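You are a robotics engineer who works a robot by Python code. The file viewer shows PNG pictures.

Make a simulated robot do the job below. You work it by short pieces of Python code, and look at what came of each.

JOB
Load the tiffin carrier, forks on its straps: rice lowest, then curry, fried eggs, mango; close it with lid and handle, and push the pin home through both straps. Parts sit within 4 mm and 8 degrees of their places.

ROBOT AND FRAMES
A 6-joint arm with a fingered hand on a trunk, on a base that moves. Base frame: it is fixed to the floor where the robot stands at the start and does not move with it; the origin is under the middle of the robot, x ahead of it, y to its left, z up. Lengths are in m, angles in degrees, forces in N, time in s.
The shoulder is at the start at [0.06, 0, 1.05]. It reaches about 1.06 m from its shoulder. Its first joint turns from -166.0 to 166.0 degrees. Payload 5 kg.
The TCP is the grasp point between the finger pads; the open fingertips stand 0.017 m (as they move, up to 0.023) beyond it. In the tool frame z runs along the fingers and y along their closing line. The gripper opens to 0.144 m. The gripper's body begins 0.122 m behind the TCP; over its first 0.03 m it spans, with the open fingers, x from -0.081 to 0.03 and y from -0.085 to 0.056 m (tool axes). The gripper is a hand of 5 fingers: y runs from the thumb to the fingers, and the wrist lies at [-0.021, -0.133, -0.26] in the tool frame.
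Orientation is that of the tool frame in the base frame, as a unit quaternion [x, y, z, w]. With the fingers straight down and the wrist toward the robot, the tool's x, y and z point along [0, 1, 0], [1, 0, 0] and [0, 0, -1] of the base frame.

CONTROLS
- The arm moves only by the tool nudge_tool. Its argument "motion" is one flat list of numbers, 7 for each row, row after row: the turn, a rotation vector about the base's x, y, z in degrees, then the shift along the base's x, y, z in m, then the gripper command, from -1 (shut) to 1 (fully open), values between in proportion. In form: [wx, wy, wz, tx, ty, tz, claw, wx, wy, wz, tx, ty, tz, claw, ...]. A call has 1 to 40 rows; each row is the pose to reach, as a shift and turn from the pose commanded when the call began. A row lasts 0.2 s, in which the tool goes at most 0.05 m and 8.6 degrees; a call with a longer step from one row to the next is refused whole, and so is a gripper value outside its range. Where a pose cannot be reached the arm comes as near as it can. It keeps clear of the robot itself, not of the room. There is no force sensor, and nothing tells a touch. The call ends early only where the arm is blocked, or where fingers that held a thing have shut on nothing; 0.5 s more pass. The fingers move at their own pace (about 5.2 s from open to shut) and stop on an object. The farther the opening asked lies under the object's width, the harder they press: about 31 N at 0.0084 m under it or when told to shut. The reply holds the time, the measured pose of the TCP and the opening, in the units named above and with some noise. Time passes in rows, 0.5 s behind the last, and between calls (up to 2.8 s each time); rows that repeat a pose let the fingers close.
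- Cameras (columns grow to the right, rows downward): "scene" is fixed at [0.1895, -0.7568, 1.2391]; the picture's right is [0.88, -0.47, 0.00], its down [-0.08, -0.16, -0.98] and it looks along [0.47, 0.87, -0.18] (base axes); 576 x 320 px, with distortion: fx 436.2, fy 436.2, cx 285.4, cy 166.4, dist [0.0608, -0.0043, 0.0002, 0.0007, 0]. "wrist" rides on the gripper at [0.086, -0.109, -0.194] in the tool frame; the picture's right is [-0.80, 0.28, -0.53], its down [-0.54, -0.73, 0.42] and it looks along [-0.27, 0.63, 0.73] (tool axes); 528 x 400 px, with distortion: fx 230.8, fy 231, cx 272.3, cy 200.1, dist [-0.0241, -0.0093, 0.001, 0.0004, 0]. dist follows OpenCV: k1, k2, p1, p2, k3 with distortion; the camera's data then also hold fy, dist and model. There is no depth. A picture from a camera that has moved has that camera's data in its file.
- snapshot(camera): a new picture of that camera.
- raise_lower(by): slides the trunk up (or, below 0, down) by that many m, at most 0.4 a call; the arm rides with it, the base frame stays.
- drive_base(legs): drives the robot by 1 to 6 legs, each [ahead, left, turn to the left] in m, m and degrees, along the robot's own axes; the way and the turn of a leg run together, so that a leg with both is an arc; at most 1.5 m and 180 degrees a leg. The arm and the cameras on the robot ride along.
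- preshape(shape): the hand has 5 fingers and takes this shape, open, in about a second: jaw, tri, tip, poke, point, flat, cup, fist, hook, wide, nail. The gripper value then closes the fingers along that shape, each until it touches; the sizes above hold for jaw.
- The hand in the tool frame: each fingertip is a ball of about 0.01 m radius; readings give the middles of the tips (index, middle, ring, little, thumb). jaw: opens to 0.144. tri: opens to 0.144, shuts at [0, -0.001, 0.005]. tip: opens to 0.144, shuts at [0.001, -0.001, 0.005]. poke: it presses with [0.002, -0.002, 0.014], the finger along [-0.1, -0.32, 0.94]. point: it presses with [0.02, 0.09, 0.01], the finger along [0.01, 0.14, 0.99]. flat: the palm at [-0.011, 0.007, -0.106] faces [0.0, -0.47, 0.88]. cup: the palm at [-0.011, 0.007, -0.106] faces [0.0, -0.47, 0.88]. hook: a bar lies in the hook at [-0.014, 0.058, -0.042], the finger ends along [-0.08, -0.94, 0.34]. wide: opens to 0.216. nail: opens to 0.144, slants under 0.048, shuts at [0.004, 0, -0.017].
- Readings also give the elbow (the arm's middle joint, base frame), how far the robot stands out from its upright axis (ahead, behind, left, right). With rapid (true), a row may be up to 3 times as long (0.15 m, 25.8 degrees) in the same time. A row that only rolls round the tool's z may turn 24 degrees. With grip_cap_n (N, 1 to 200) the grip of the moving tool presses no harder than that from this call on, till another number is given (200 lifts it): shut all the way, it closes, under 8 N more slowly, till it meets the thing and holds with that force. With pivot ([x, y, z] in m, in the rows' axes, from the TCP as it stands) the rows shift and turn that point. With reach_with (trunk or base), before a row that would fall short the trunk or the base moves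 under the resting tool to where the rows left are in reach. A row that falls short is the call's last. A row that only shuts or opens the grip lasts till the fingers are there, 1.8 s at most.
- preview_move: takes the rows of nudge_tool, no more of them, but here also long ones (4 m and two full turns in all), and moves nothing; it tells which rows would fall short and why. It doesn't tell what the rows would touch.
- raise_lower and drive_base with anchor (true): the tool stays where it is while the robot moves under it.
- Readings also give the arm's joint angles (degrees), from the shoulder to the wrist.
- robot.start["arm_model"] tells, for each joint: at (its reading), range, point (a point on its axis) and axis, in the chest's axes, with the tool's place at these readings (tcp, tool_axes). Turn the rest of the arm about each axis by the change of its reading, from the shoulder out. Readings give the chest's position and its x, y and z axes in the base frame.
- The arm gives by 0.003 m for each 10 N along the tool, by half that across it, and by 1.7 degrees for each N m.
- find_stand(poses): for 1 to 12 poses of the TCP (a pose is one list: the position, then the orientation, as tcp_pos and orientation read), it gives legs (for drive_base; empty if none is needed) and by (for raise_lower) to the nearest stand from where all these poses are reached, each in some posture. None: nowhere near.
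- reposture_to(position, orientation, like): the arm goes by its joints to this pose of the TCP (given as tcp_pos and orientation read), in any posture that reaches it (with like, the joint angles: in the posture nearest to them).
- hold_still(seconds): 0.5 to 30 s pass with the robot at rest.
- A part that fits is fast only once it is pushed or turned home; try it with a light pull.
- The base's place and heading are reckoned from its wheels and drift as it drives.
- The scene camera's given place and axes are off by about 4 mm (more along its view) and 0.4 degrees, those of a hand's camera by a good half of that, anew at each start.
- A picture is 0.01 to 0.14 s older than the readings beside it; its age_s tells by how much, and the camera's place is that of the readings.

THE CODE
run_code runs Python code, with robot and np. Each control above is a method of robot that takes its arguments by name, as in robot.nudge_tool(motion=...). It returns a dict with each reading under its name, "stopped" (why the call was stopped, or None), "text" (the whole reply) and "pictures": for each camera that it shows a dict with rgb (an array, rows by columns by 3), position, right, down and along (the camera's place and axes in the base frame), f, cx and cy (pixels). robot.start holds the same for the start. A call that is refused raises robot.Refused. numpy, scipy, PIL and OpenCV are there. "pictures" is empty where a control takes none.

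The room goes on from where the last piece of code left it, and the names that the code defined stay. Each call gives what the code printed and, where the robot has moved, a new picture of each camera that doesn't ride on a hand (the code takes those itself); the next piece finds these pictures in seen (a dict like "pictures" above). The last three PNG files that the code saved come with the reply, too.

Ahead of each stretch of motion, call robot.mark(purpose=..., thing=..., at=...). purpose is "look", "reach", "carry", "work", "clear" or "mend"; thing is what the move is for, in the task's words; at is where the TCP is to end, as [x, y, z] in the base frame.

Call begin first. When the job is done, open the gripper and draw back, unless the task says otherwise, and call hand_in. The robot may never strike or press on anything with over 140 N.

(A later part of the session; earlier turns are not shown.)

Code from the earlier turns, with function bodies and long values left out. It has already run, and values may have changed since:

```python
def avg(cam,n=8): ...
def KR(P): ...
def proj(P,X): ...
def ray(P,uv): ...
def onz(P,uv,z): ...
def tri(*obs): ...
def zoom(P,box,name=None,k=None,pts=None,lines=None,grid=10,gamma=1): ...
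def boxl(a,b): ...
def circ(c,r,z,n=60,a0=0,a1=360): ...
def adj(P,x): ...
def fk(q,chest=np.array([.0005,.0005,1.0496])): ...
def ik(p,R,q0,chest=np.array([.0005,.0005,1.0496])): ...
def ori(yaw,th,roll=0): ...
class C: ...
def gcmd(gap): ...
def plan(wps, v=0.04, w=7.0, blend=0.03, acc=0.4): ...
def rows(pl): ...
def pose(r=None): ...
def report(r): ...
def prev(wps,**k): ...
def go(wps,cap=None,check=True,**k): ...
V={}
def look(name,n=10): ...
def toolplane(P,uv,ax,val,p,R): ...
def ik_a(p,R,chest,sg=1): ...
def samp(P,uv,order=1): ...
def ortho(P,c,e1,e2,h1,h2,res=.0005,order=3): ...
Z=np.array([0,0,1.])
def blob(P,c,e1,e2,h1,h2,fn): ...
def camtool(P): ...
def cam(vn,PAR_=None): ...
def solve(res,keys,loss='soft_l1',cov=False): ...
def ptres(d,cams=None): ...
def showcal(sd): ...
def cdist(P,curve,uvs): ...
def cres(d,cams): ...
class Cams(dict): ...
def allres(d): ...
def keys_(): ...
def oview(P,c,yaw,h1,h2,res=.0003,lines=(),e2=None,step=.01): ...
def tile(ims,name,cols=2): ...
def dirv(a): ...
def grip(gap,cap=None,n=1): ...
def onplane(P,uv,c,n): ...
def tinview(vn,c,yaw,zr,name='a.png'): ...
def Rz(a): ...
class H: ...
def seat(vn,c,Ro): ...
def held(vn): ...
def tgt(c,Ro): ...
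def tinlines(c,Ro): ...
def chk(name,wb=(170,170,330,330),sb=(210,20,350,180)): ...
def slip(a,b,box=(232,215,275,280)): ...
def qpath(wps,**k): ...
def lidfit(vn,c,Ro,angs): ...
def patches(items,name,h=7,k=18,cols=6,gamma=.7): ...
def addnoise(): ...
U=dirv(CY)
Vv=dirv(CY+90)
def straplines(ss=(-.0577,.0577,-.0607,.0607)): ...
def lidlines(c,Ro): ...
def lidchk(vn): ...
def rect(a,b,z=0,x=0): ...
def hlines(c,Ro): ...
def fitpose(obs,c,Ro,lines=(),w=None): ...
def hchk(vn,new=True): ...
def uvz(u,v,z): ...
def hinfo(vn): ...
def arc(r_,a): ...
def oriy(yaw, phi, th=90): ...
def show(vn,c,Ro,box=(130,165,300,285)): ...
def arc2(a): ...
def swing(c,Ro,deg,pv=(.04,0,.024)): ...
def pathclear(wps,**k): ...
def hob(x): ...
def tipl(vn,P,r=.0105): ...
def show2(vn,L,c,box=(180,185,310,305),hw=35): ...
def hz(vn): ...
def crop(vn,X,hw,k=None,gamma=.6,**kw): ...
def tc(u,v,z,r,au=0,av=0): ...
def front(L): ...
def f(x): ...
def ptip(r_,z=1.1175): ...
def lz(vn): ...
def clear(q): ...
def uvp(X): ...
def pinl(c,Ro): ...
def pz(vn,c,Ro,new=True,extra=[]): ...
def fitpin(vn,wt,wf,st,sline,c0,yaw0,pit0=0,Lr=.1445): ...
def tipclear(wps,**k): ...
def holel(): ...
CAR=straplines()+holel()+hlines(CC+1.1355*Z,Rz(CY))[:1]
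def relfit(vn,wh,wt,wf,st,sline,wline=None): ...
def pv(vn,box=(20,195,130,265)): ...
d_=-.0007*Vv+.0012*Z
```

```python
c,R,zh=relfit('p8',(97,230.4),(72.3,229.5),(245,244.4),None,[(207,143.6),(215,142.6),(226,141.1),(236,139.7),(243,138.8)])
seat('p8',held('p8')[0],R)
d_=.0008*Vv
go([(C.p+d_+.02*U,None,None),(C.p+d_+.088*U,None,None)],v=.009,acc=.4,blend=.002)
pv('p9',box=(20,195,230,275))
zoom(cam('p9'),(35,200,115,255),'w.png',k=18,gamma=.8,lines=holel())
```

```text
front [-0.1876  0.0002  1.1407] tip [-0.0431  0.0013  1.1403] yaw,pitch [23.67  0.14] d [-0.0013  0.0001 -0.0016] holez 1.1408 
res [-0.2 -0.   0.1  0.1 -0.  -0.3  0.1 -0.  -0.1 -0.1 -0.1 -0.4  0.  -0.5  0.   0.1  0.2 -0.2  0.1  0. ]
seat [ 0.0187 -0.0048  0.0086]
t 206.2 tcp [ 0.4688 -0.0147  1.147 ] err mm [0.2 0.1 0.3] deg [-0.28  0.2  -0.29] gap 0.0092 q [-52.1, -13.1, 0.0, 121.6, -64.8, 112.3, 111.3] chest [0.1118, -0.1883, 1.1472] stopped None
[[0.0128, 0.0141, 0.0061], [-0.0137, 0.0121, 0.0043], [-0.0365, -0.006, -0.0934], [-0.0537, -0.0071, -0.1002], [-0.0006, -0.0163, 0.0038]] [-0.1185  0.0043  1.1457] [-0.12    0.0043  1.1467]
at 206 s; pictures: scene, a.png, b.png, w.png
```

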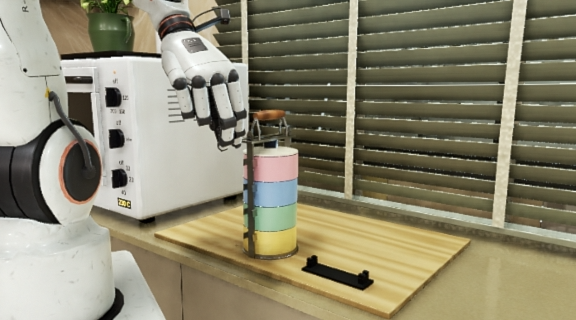

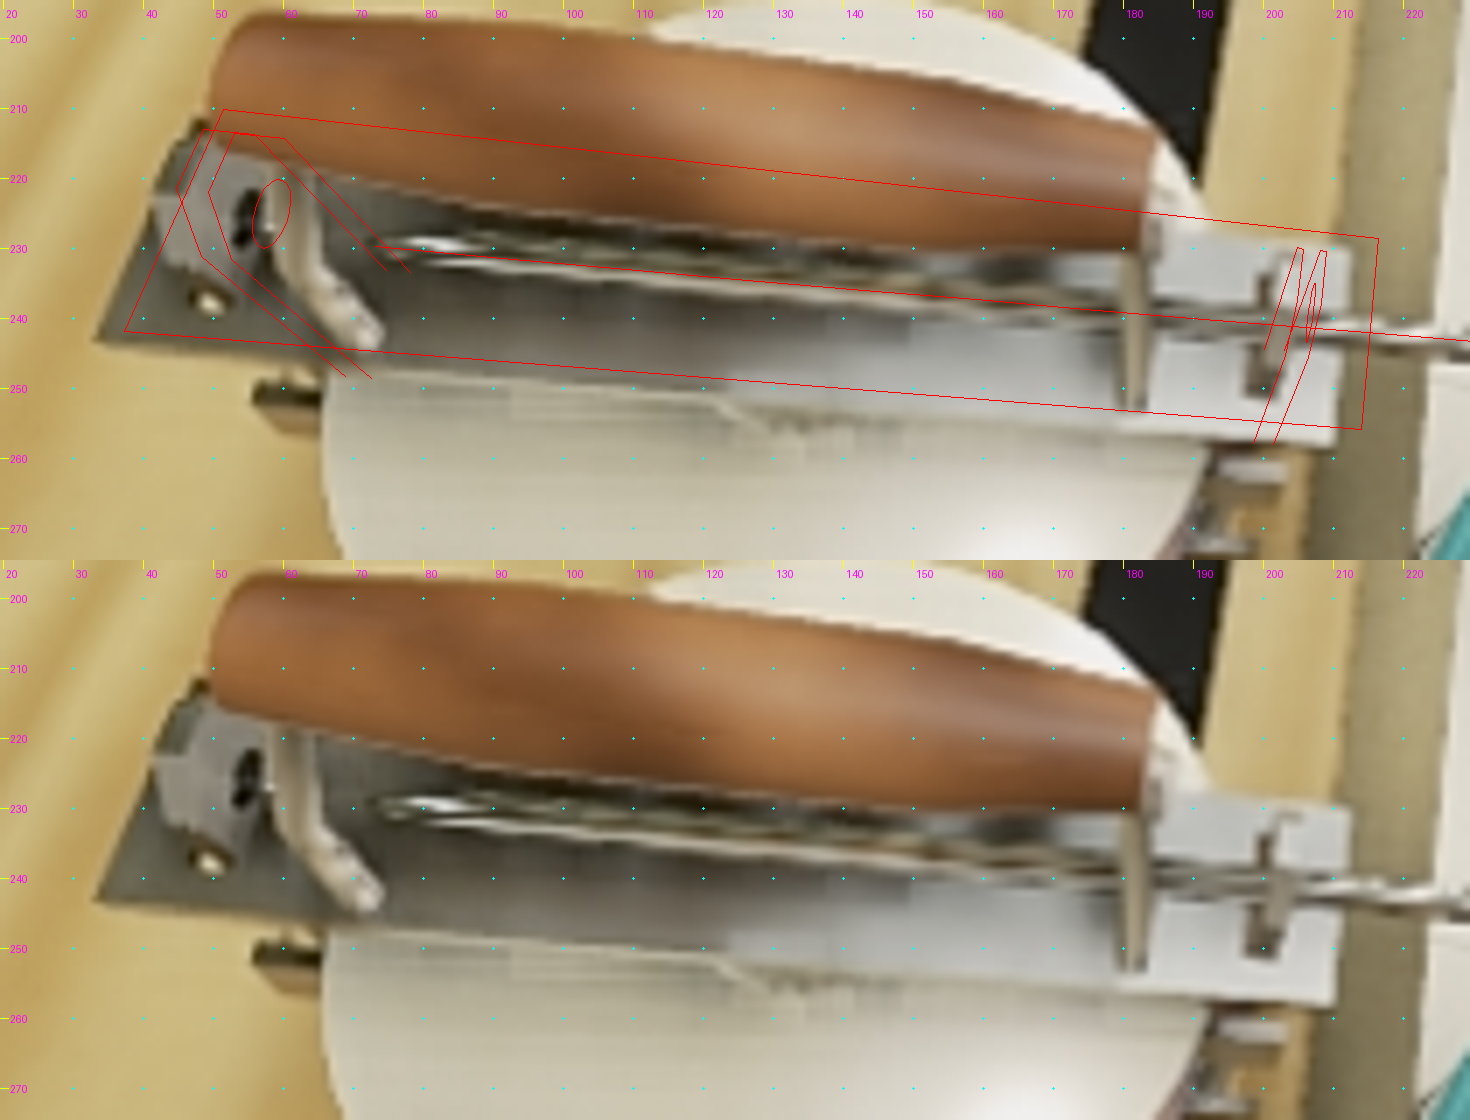

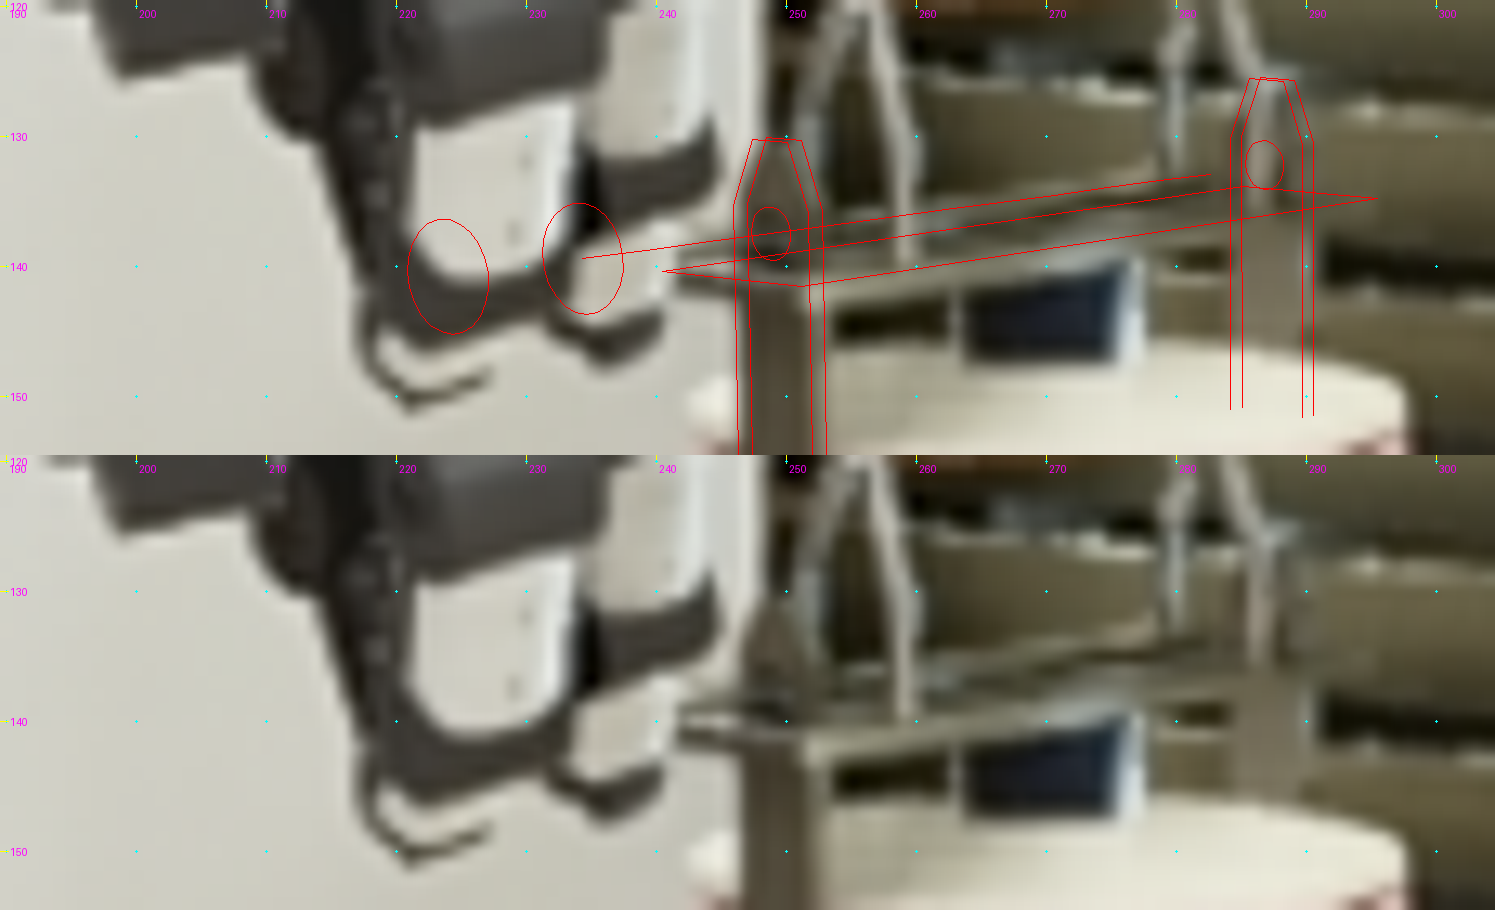

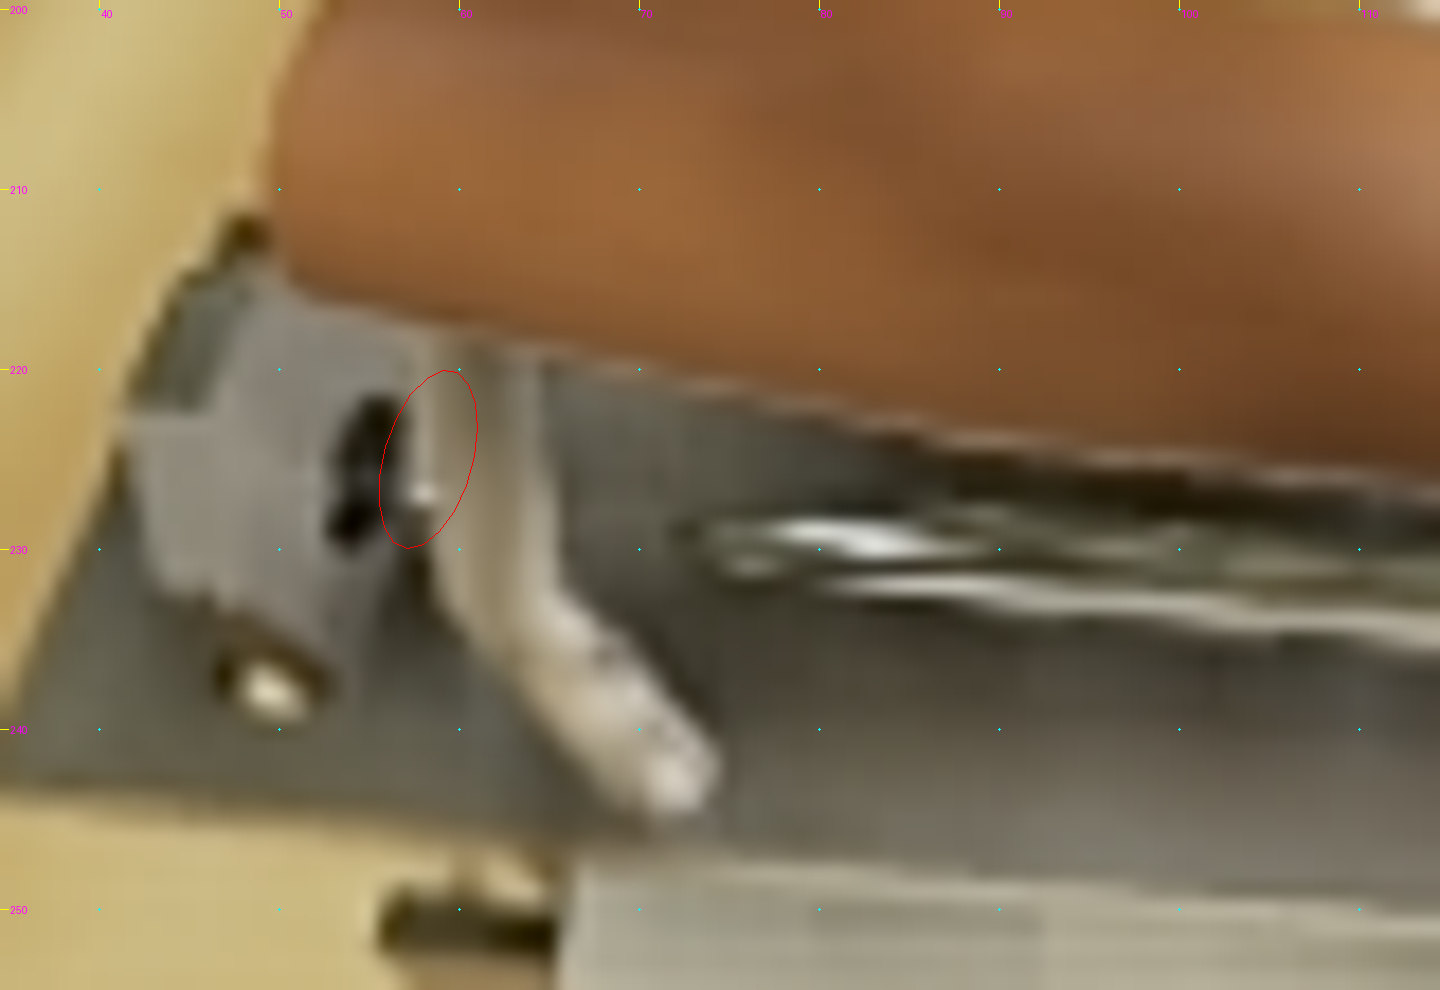

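```python
Rn=Rz(-.4)@C.R
go([(C.p+.008*U,Rn,None),(C.p+.026*U,None,None)],v=.004,acc=.5,blend=.002)
pv('p10',box=(50,195,290,275))
tile([zoom(cam('p10'),(55,200,120,255),k=12,gamma=.8),zoom(cam('p10'),(215,215,280,270),k=12,gamma=.6)],'w.png')
```

```text
t 208.2 tcp [ 0.4929 -0.005   1.1459] err mm [ 0.4 -0.4 -0.8] deg [-0.17  0.21  0.12] gap 0.0097 q [-50.3, -9.2, 0.0, 118.2, -64.5, 110.6, 110.9] chest [0.1119, -0.1883, 1.1472] stopped None
[[0.0128, 0.0141, 0.0061], [-0.0136, 0.0132, 0.0047], [-0.0365, -0.006, -0.0934], [-0.0537, -0.0071, -0.1002], [-0.0006, -0.0163, 0.0038]] [-0.0921  0.0028  1.1447] [-0.094   0.0043  1.1467]
at 208 s; pictures: scene, a.png, b.png, w.png
```

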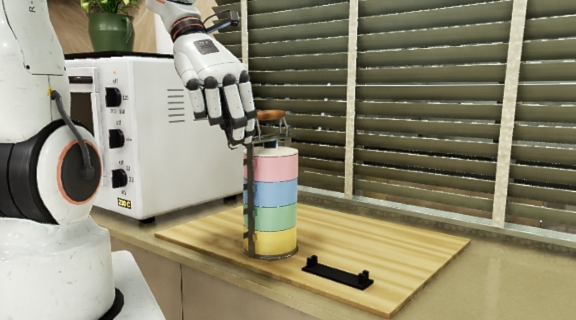

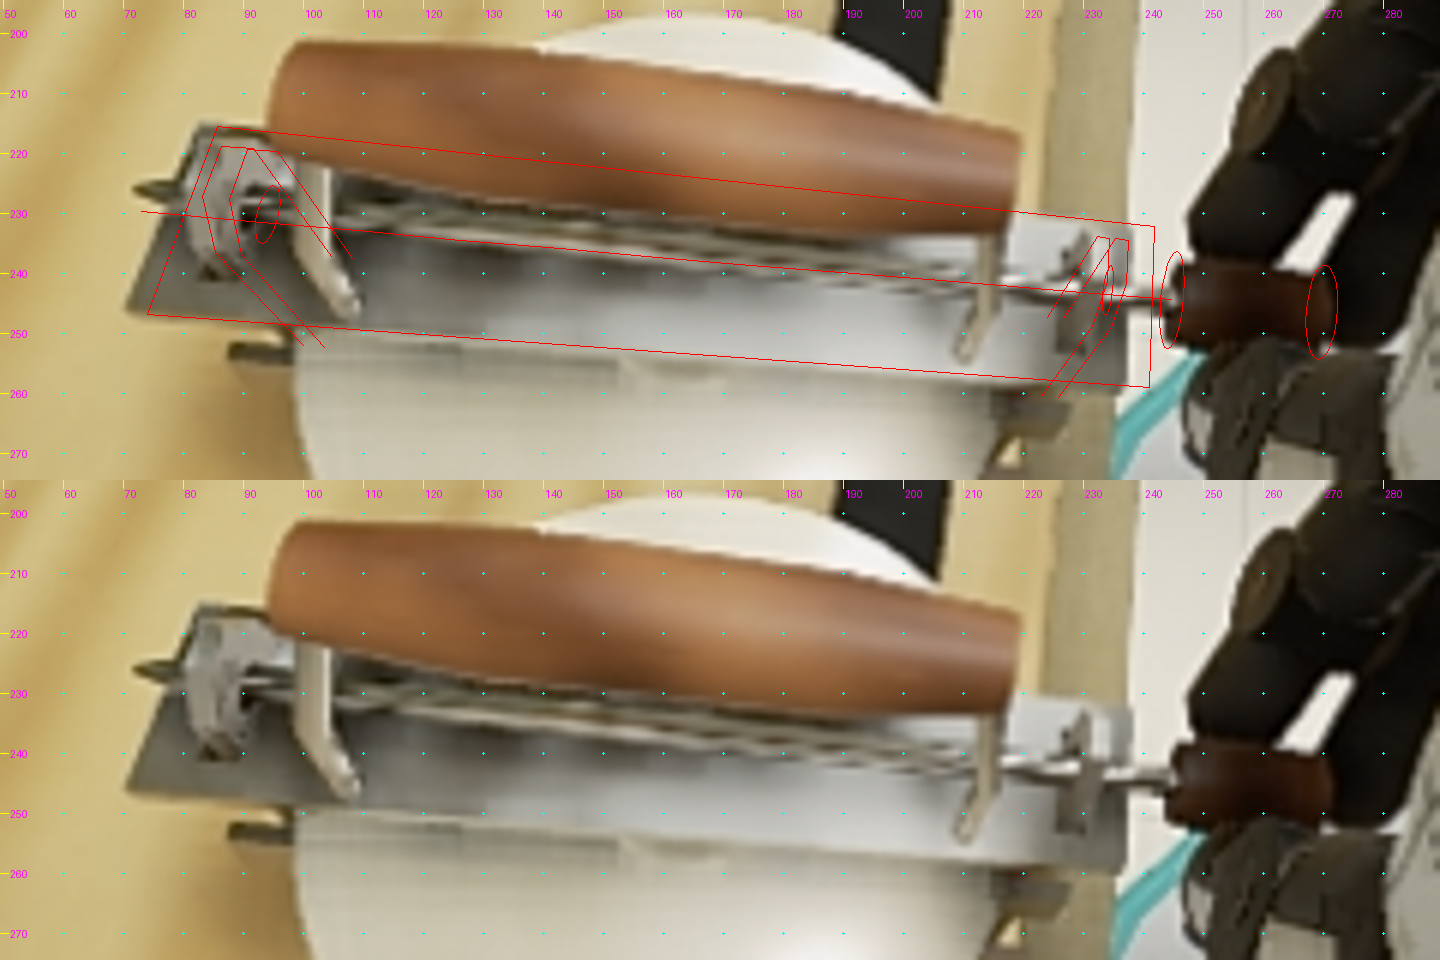

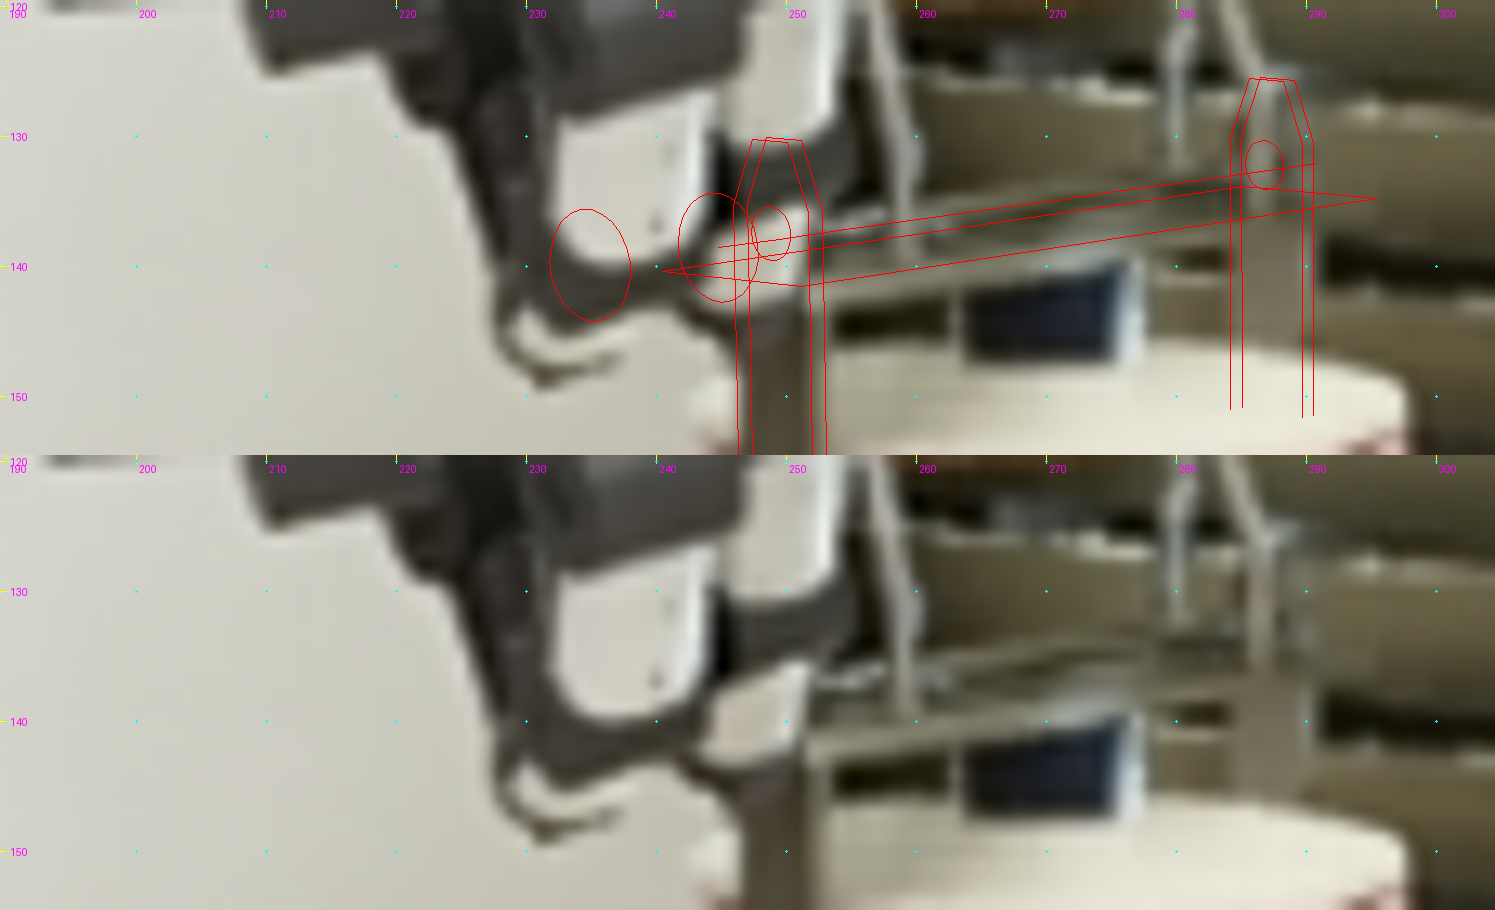

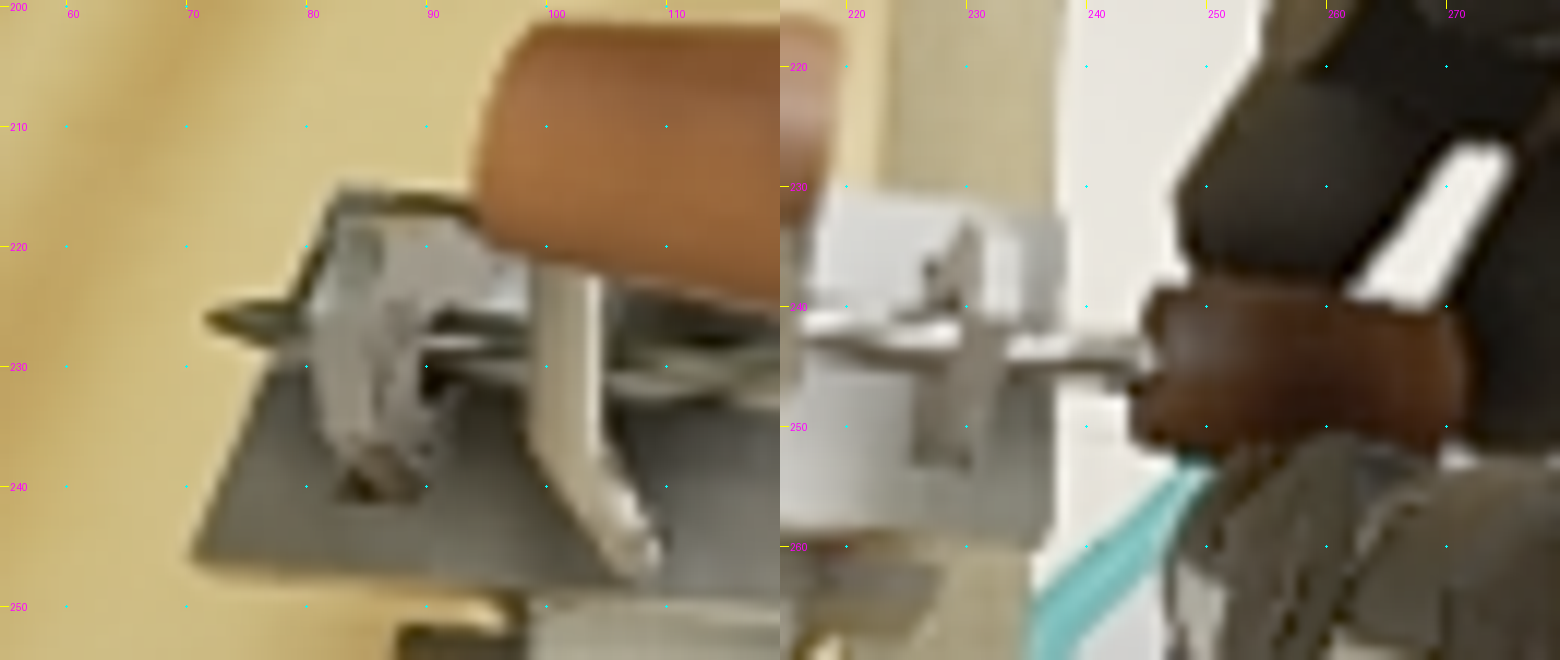

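```python
go([(C.p+.0088*U,None,None)],v=.002,acc=.5)
pv('p11',box=(50,195,290,275))
tile([zoom(cam('p11'),(55,200,120,255),k=12,gamma=.8),zoom(cam('p11'),(215,215,280,270),k=12,gamma=.6)],'w.png')
```

```text
t 209.7 tcp [ 0.5004 -0.0025  1.1471] err mm [-0.1 -1.4  0.4] deg [-0.04  0.33  0.03] gap 0.0091 q [-49.7, -8.0, 0.0, 116.9, -64.5, 110.3, 110.5] chest [0.1113, -0.1885, 1.1472] stopped None
[[0.0122, 0.014, 0.006], [-0.0126, 0.0131, 0.0046], [-0.0365, -0.006, -0.0934], [-0.0537, -0.0071, -0.1002], [0.0005, -0.0145, 0.0046]] [-0.086   0.0048  1.1461] [-0.0852  0.0043  1.1467]
at 210 s; pictures: scene, a.png, b.png, w.png
```

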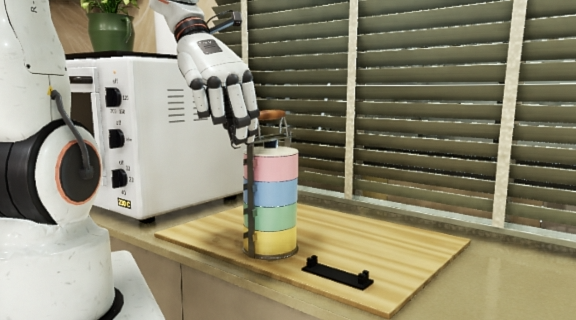

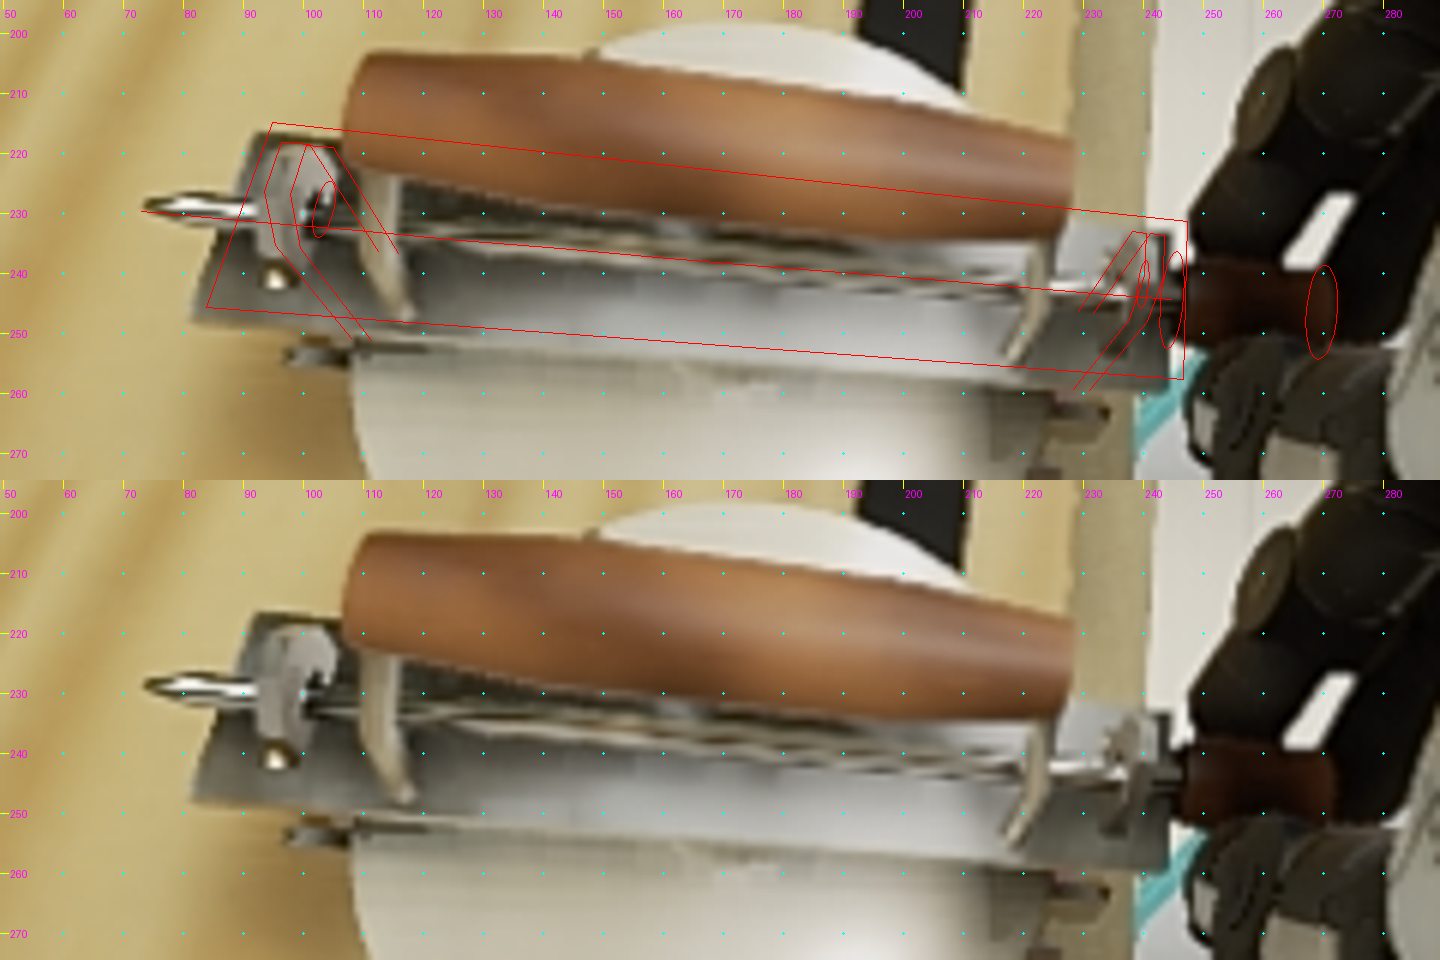

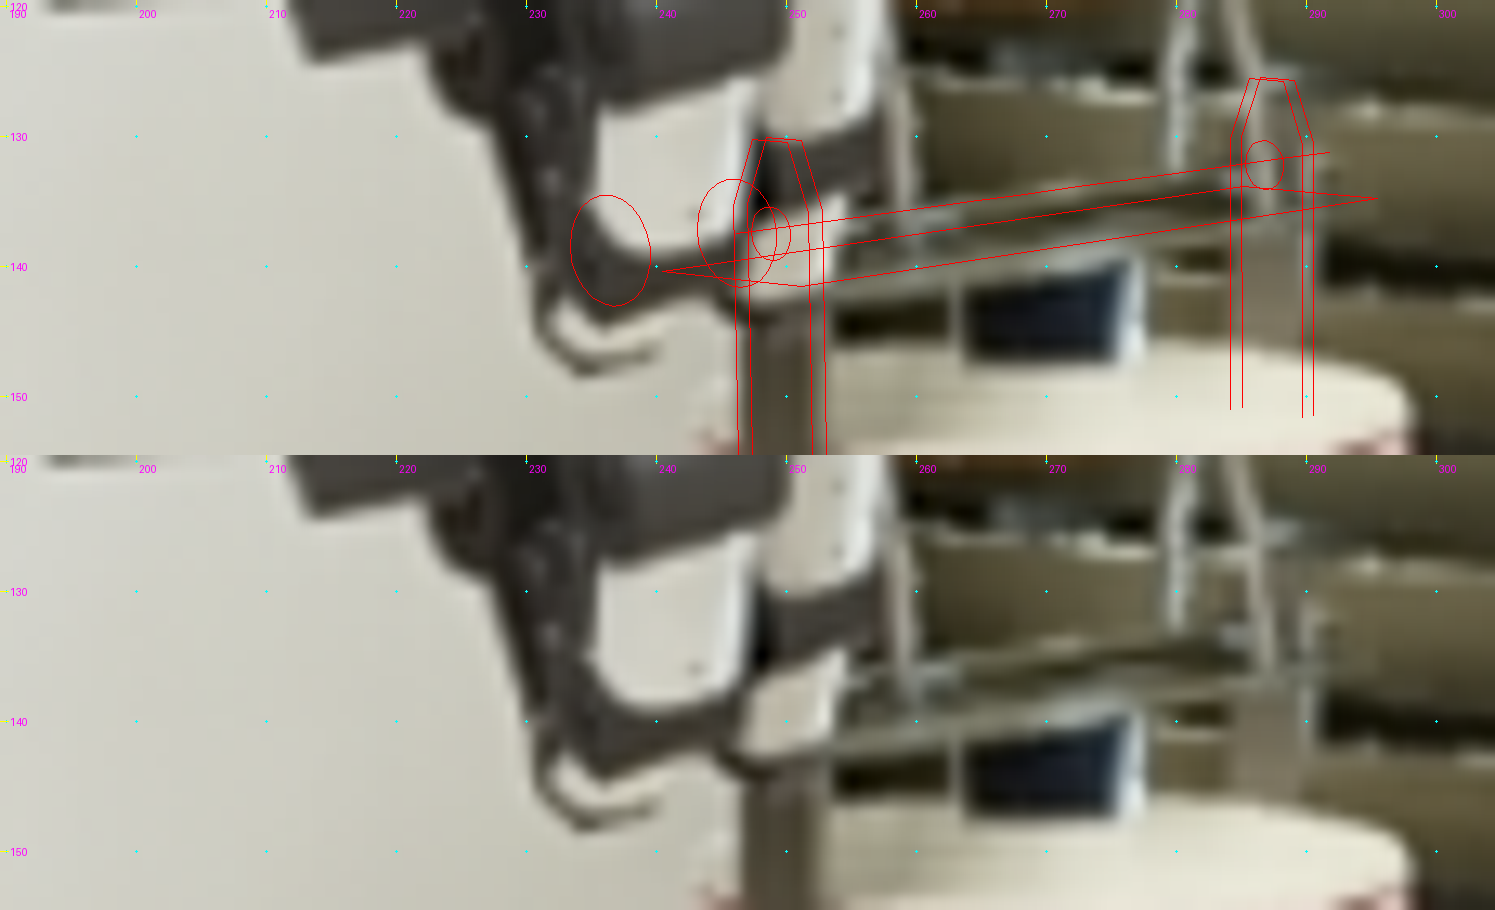

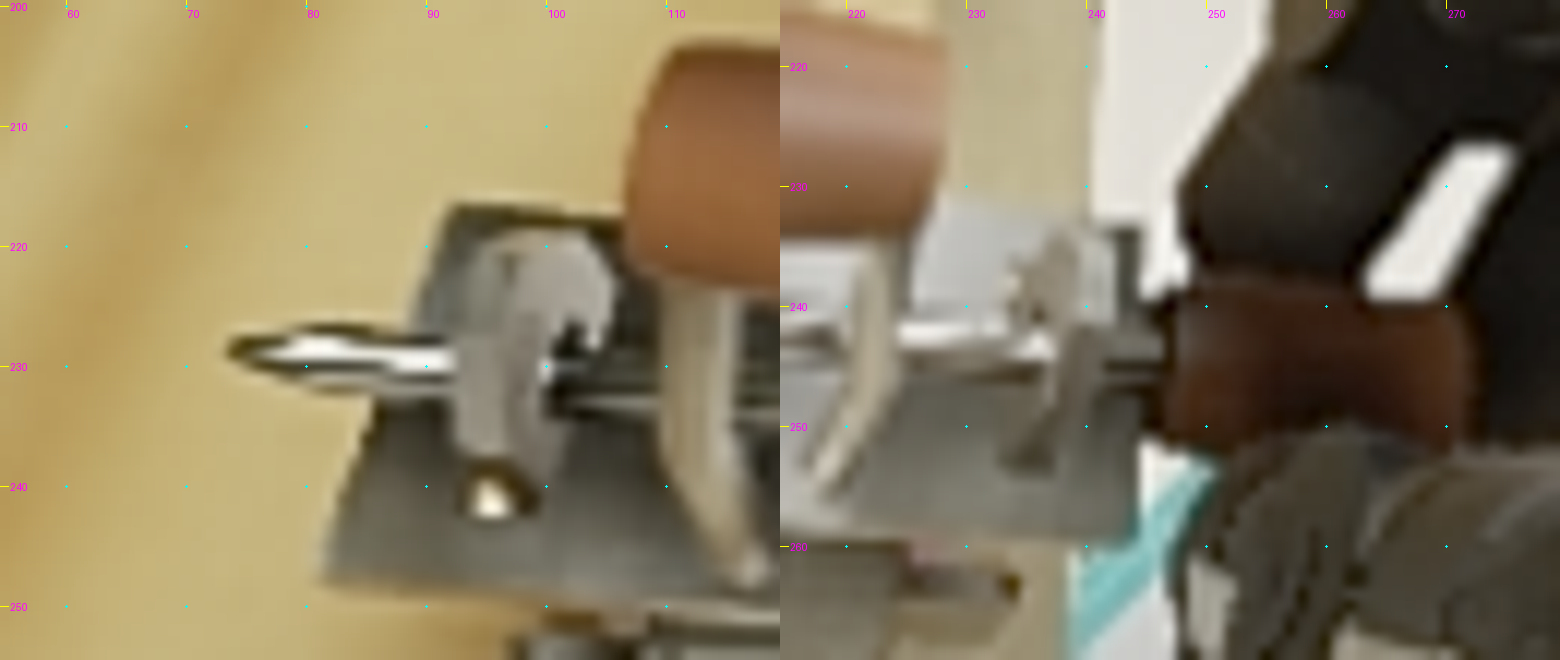

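```python
home=C.p.copy()
robot.mark(purpose='work',thing='pin',at=[float(x) for x in home-.004*U])
go([(home-.004*U,None,None)],v=.002,acc=.5)
look('p12'); addnoise()
tile([zoom(cam(v),b,k=12,gamma=.7) for v in('p11','p12') for b in((55,205,120,255),(215,220,280,270))],'w.png')
```

```text
t 211.0 tcp [ 0.4992 -0.0033  1.1468] err mm [ 2.3 -0.6  0.1] deg [-0.17  0.32  0.13] gap 0.0078 q [-49.8, -8.4, 0.0, 117.4, -64.5, 110.2, 110.8] chest [0.1119, -0.1883, 1.1472] stopped None
at 211 s; pictures: scene, w.png
```

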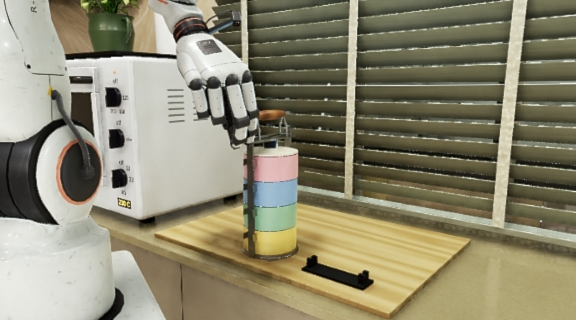

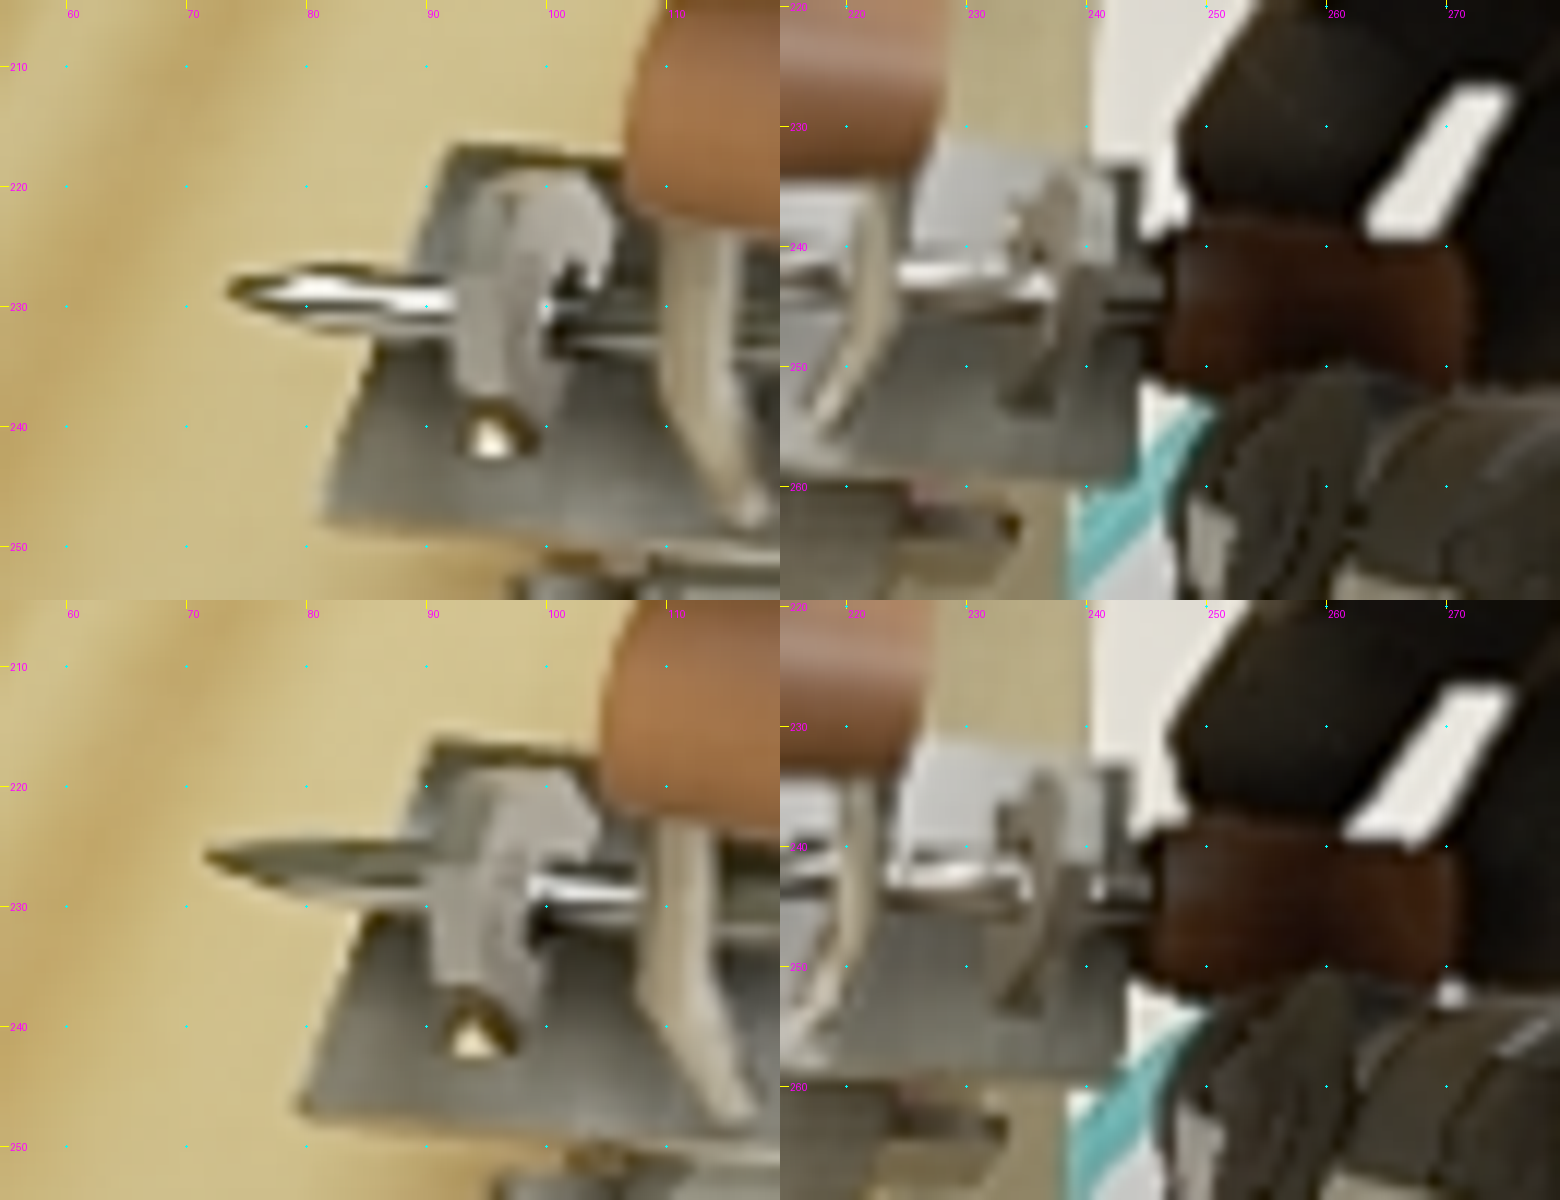

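```python
robot.mark(purpose='work',thing='pin',at=[float(x) for x in home-.0062*U])
go([(home-.0062*U,None,None)],v=.002,acc=.5)
look('p13'); addnoise()
tile([zoom(cam(v),b,k=12,gamma=.7) for v in('p12','p13') for b in((55,205,120,255),(215,220,280,270))],'w.png')
```

```text
t 212.1 tcp [ 0.4957 -0.0042  1.1453] err mm [ 0.8 -0.7 -1.4] deg [-0.17  0.32  0.13] gap 0.0079 q [-50.0, -8.8, 0.0, 117.8, -64.5, 110.3, 110.9] chest [0.1119, -0.1884, 1.1472] stopped None
at 212 s; pictures: scene, w.png
```

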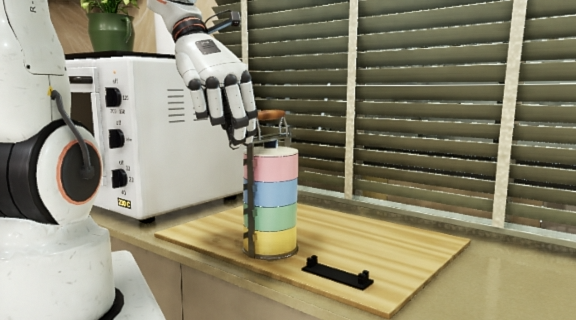

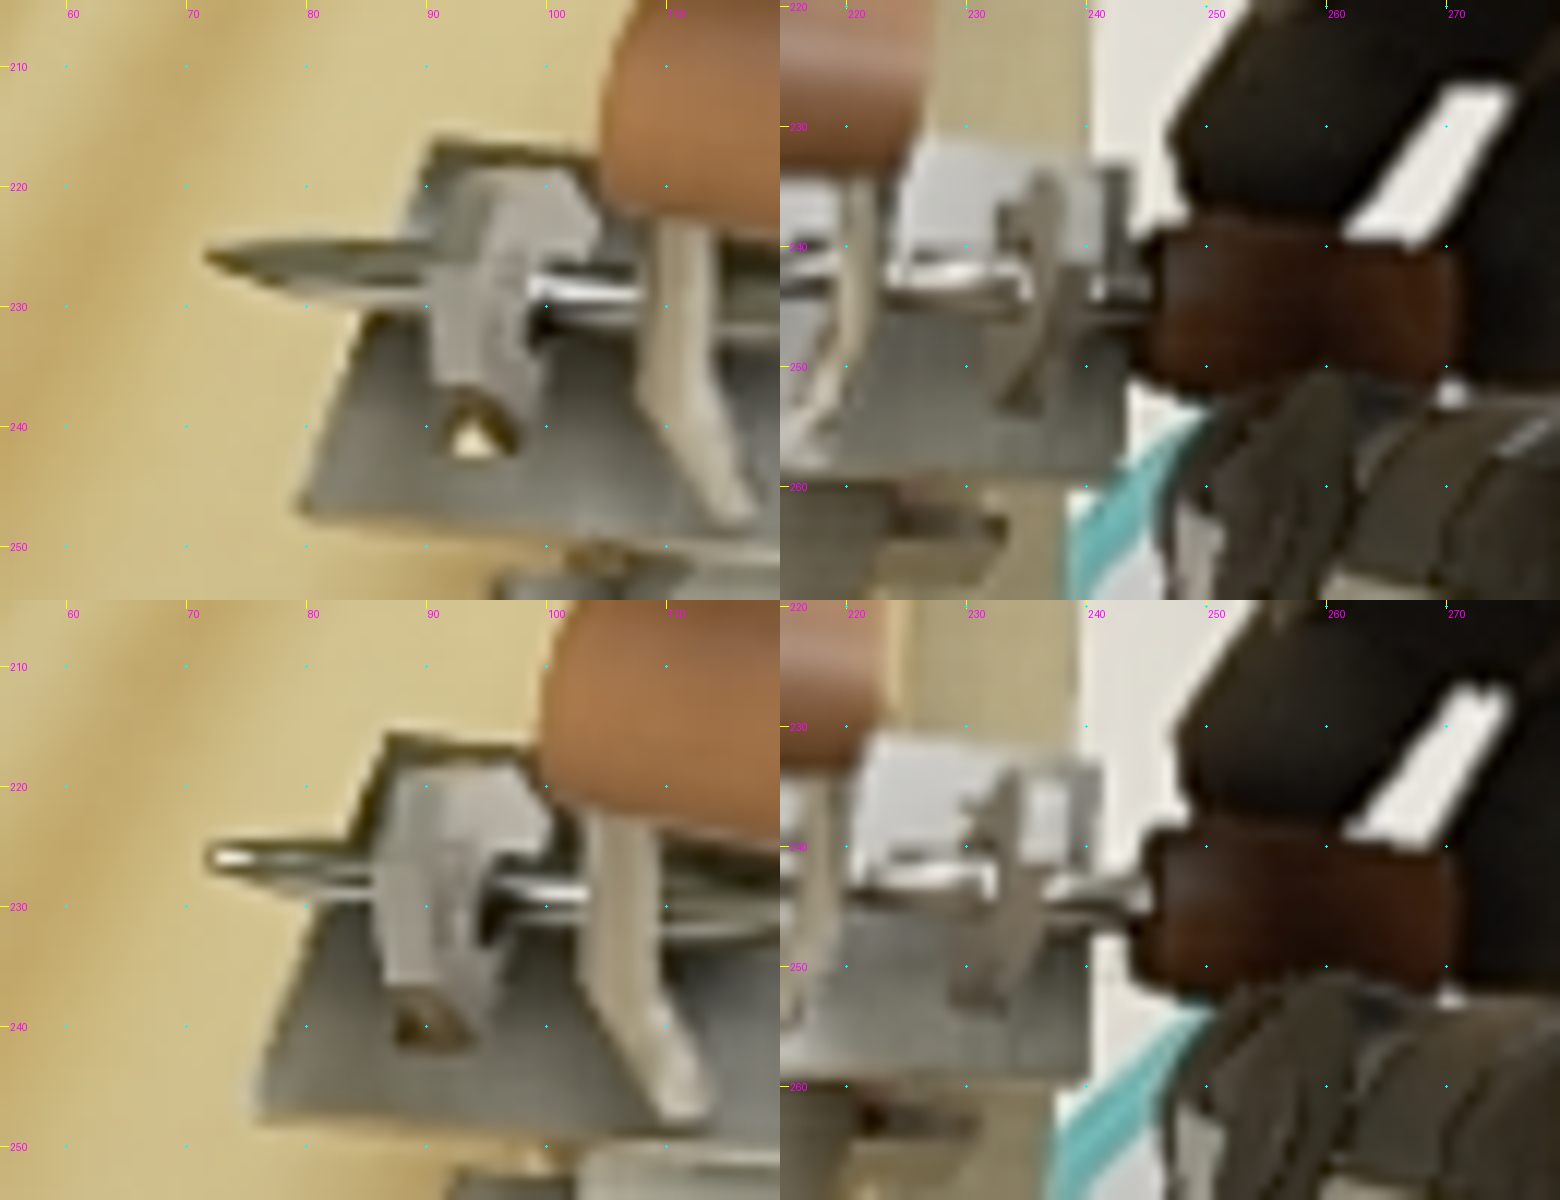

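```python
robot.mark(purpose='work',thing='pin',at=[float(x) for x in home+.002*U])
go([(home+.002*U,None,None)],v=.002,acc=.5)
look('p14'); addnoise()
tile([zoom(cam(v),b,k=12,gamma=.7) for v in('p11','p14') for b in((55,205,120,255),(215,220,280,270))],'w.png')
tile([zoom(cam('S:'+v),(232,105,305,265),k=7,gamma=.9,grid=0) for v in('p6','p14')],'b.png'); print(C.last['fingertips'])
```

```text
t 213.6 tcp [ 0.5003 -0.0022  1.1471] err mm [-2.1 -1.9  0.4] deg [-0.39  0.32  0.1 ] gap 0.0097 q [-49.5, -7.8, 0.0, 116.8, -64.5, 110.2, 110.5] chest [0.1112, -0.1885, 1.1473] stopped None
[[0.0129, 0.0143, 0.0055], [-0.013, 0.0122, 0.0037], [-0.0347, -0.006, -0.0932], [-0.052, -0.0067, -0.1003], [-0.0007, -0.0152, 0.0039]]
at 214 s; pictures: scene, w.png, b.png
```

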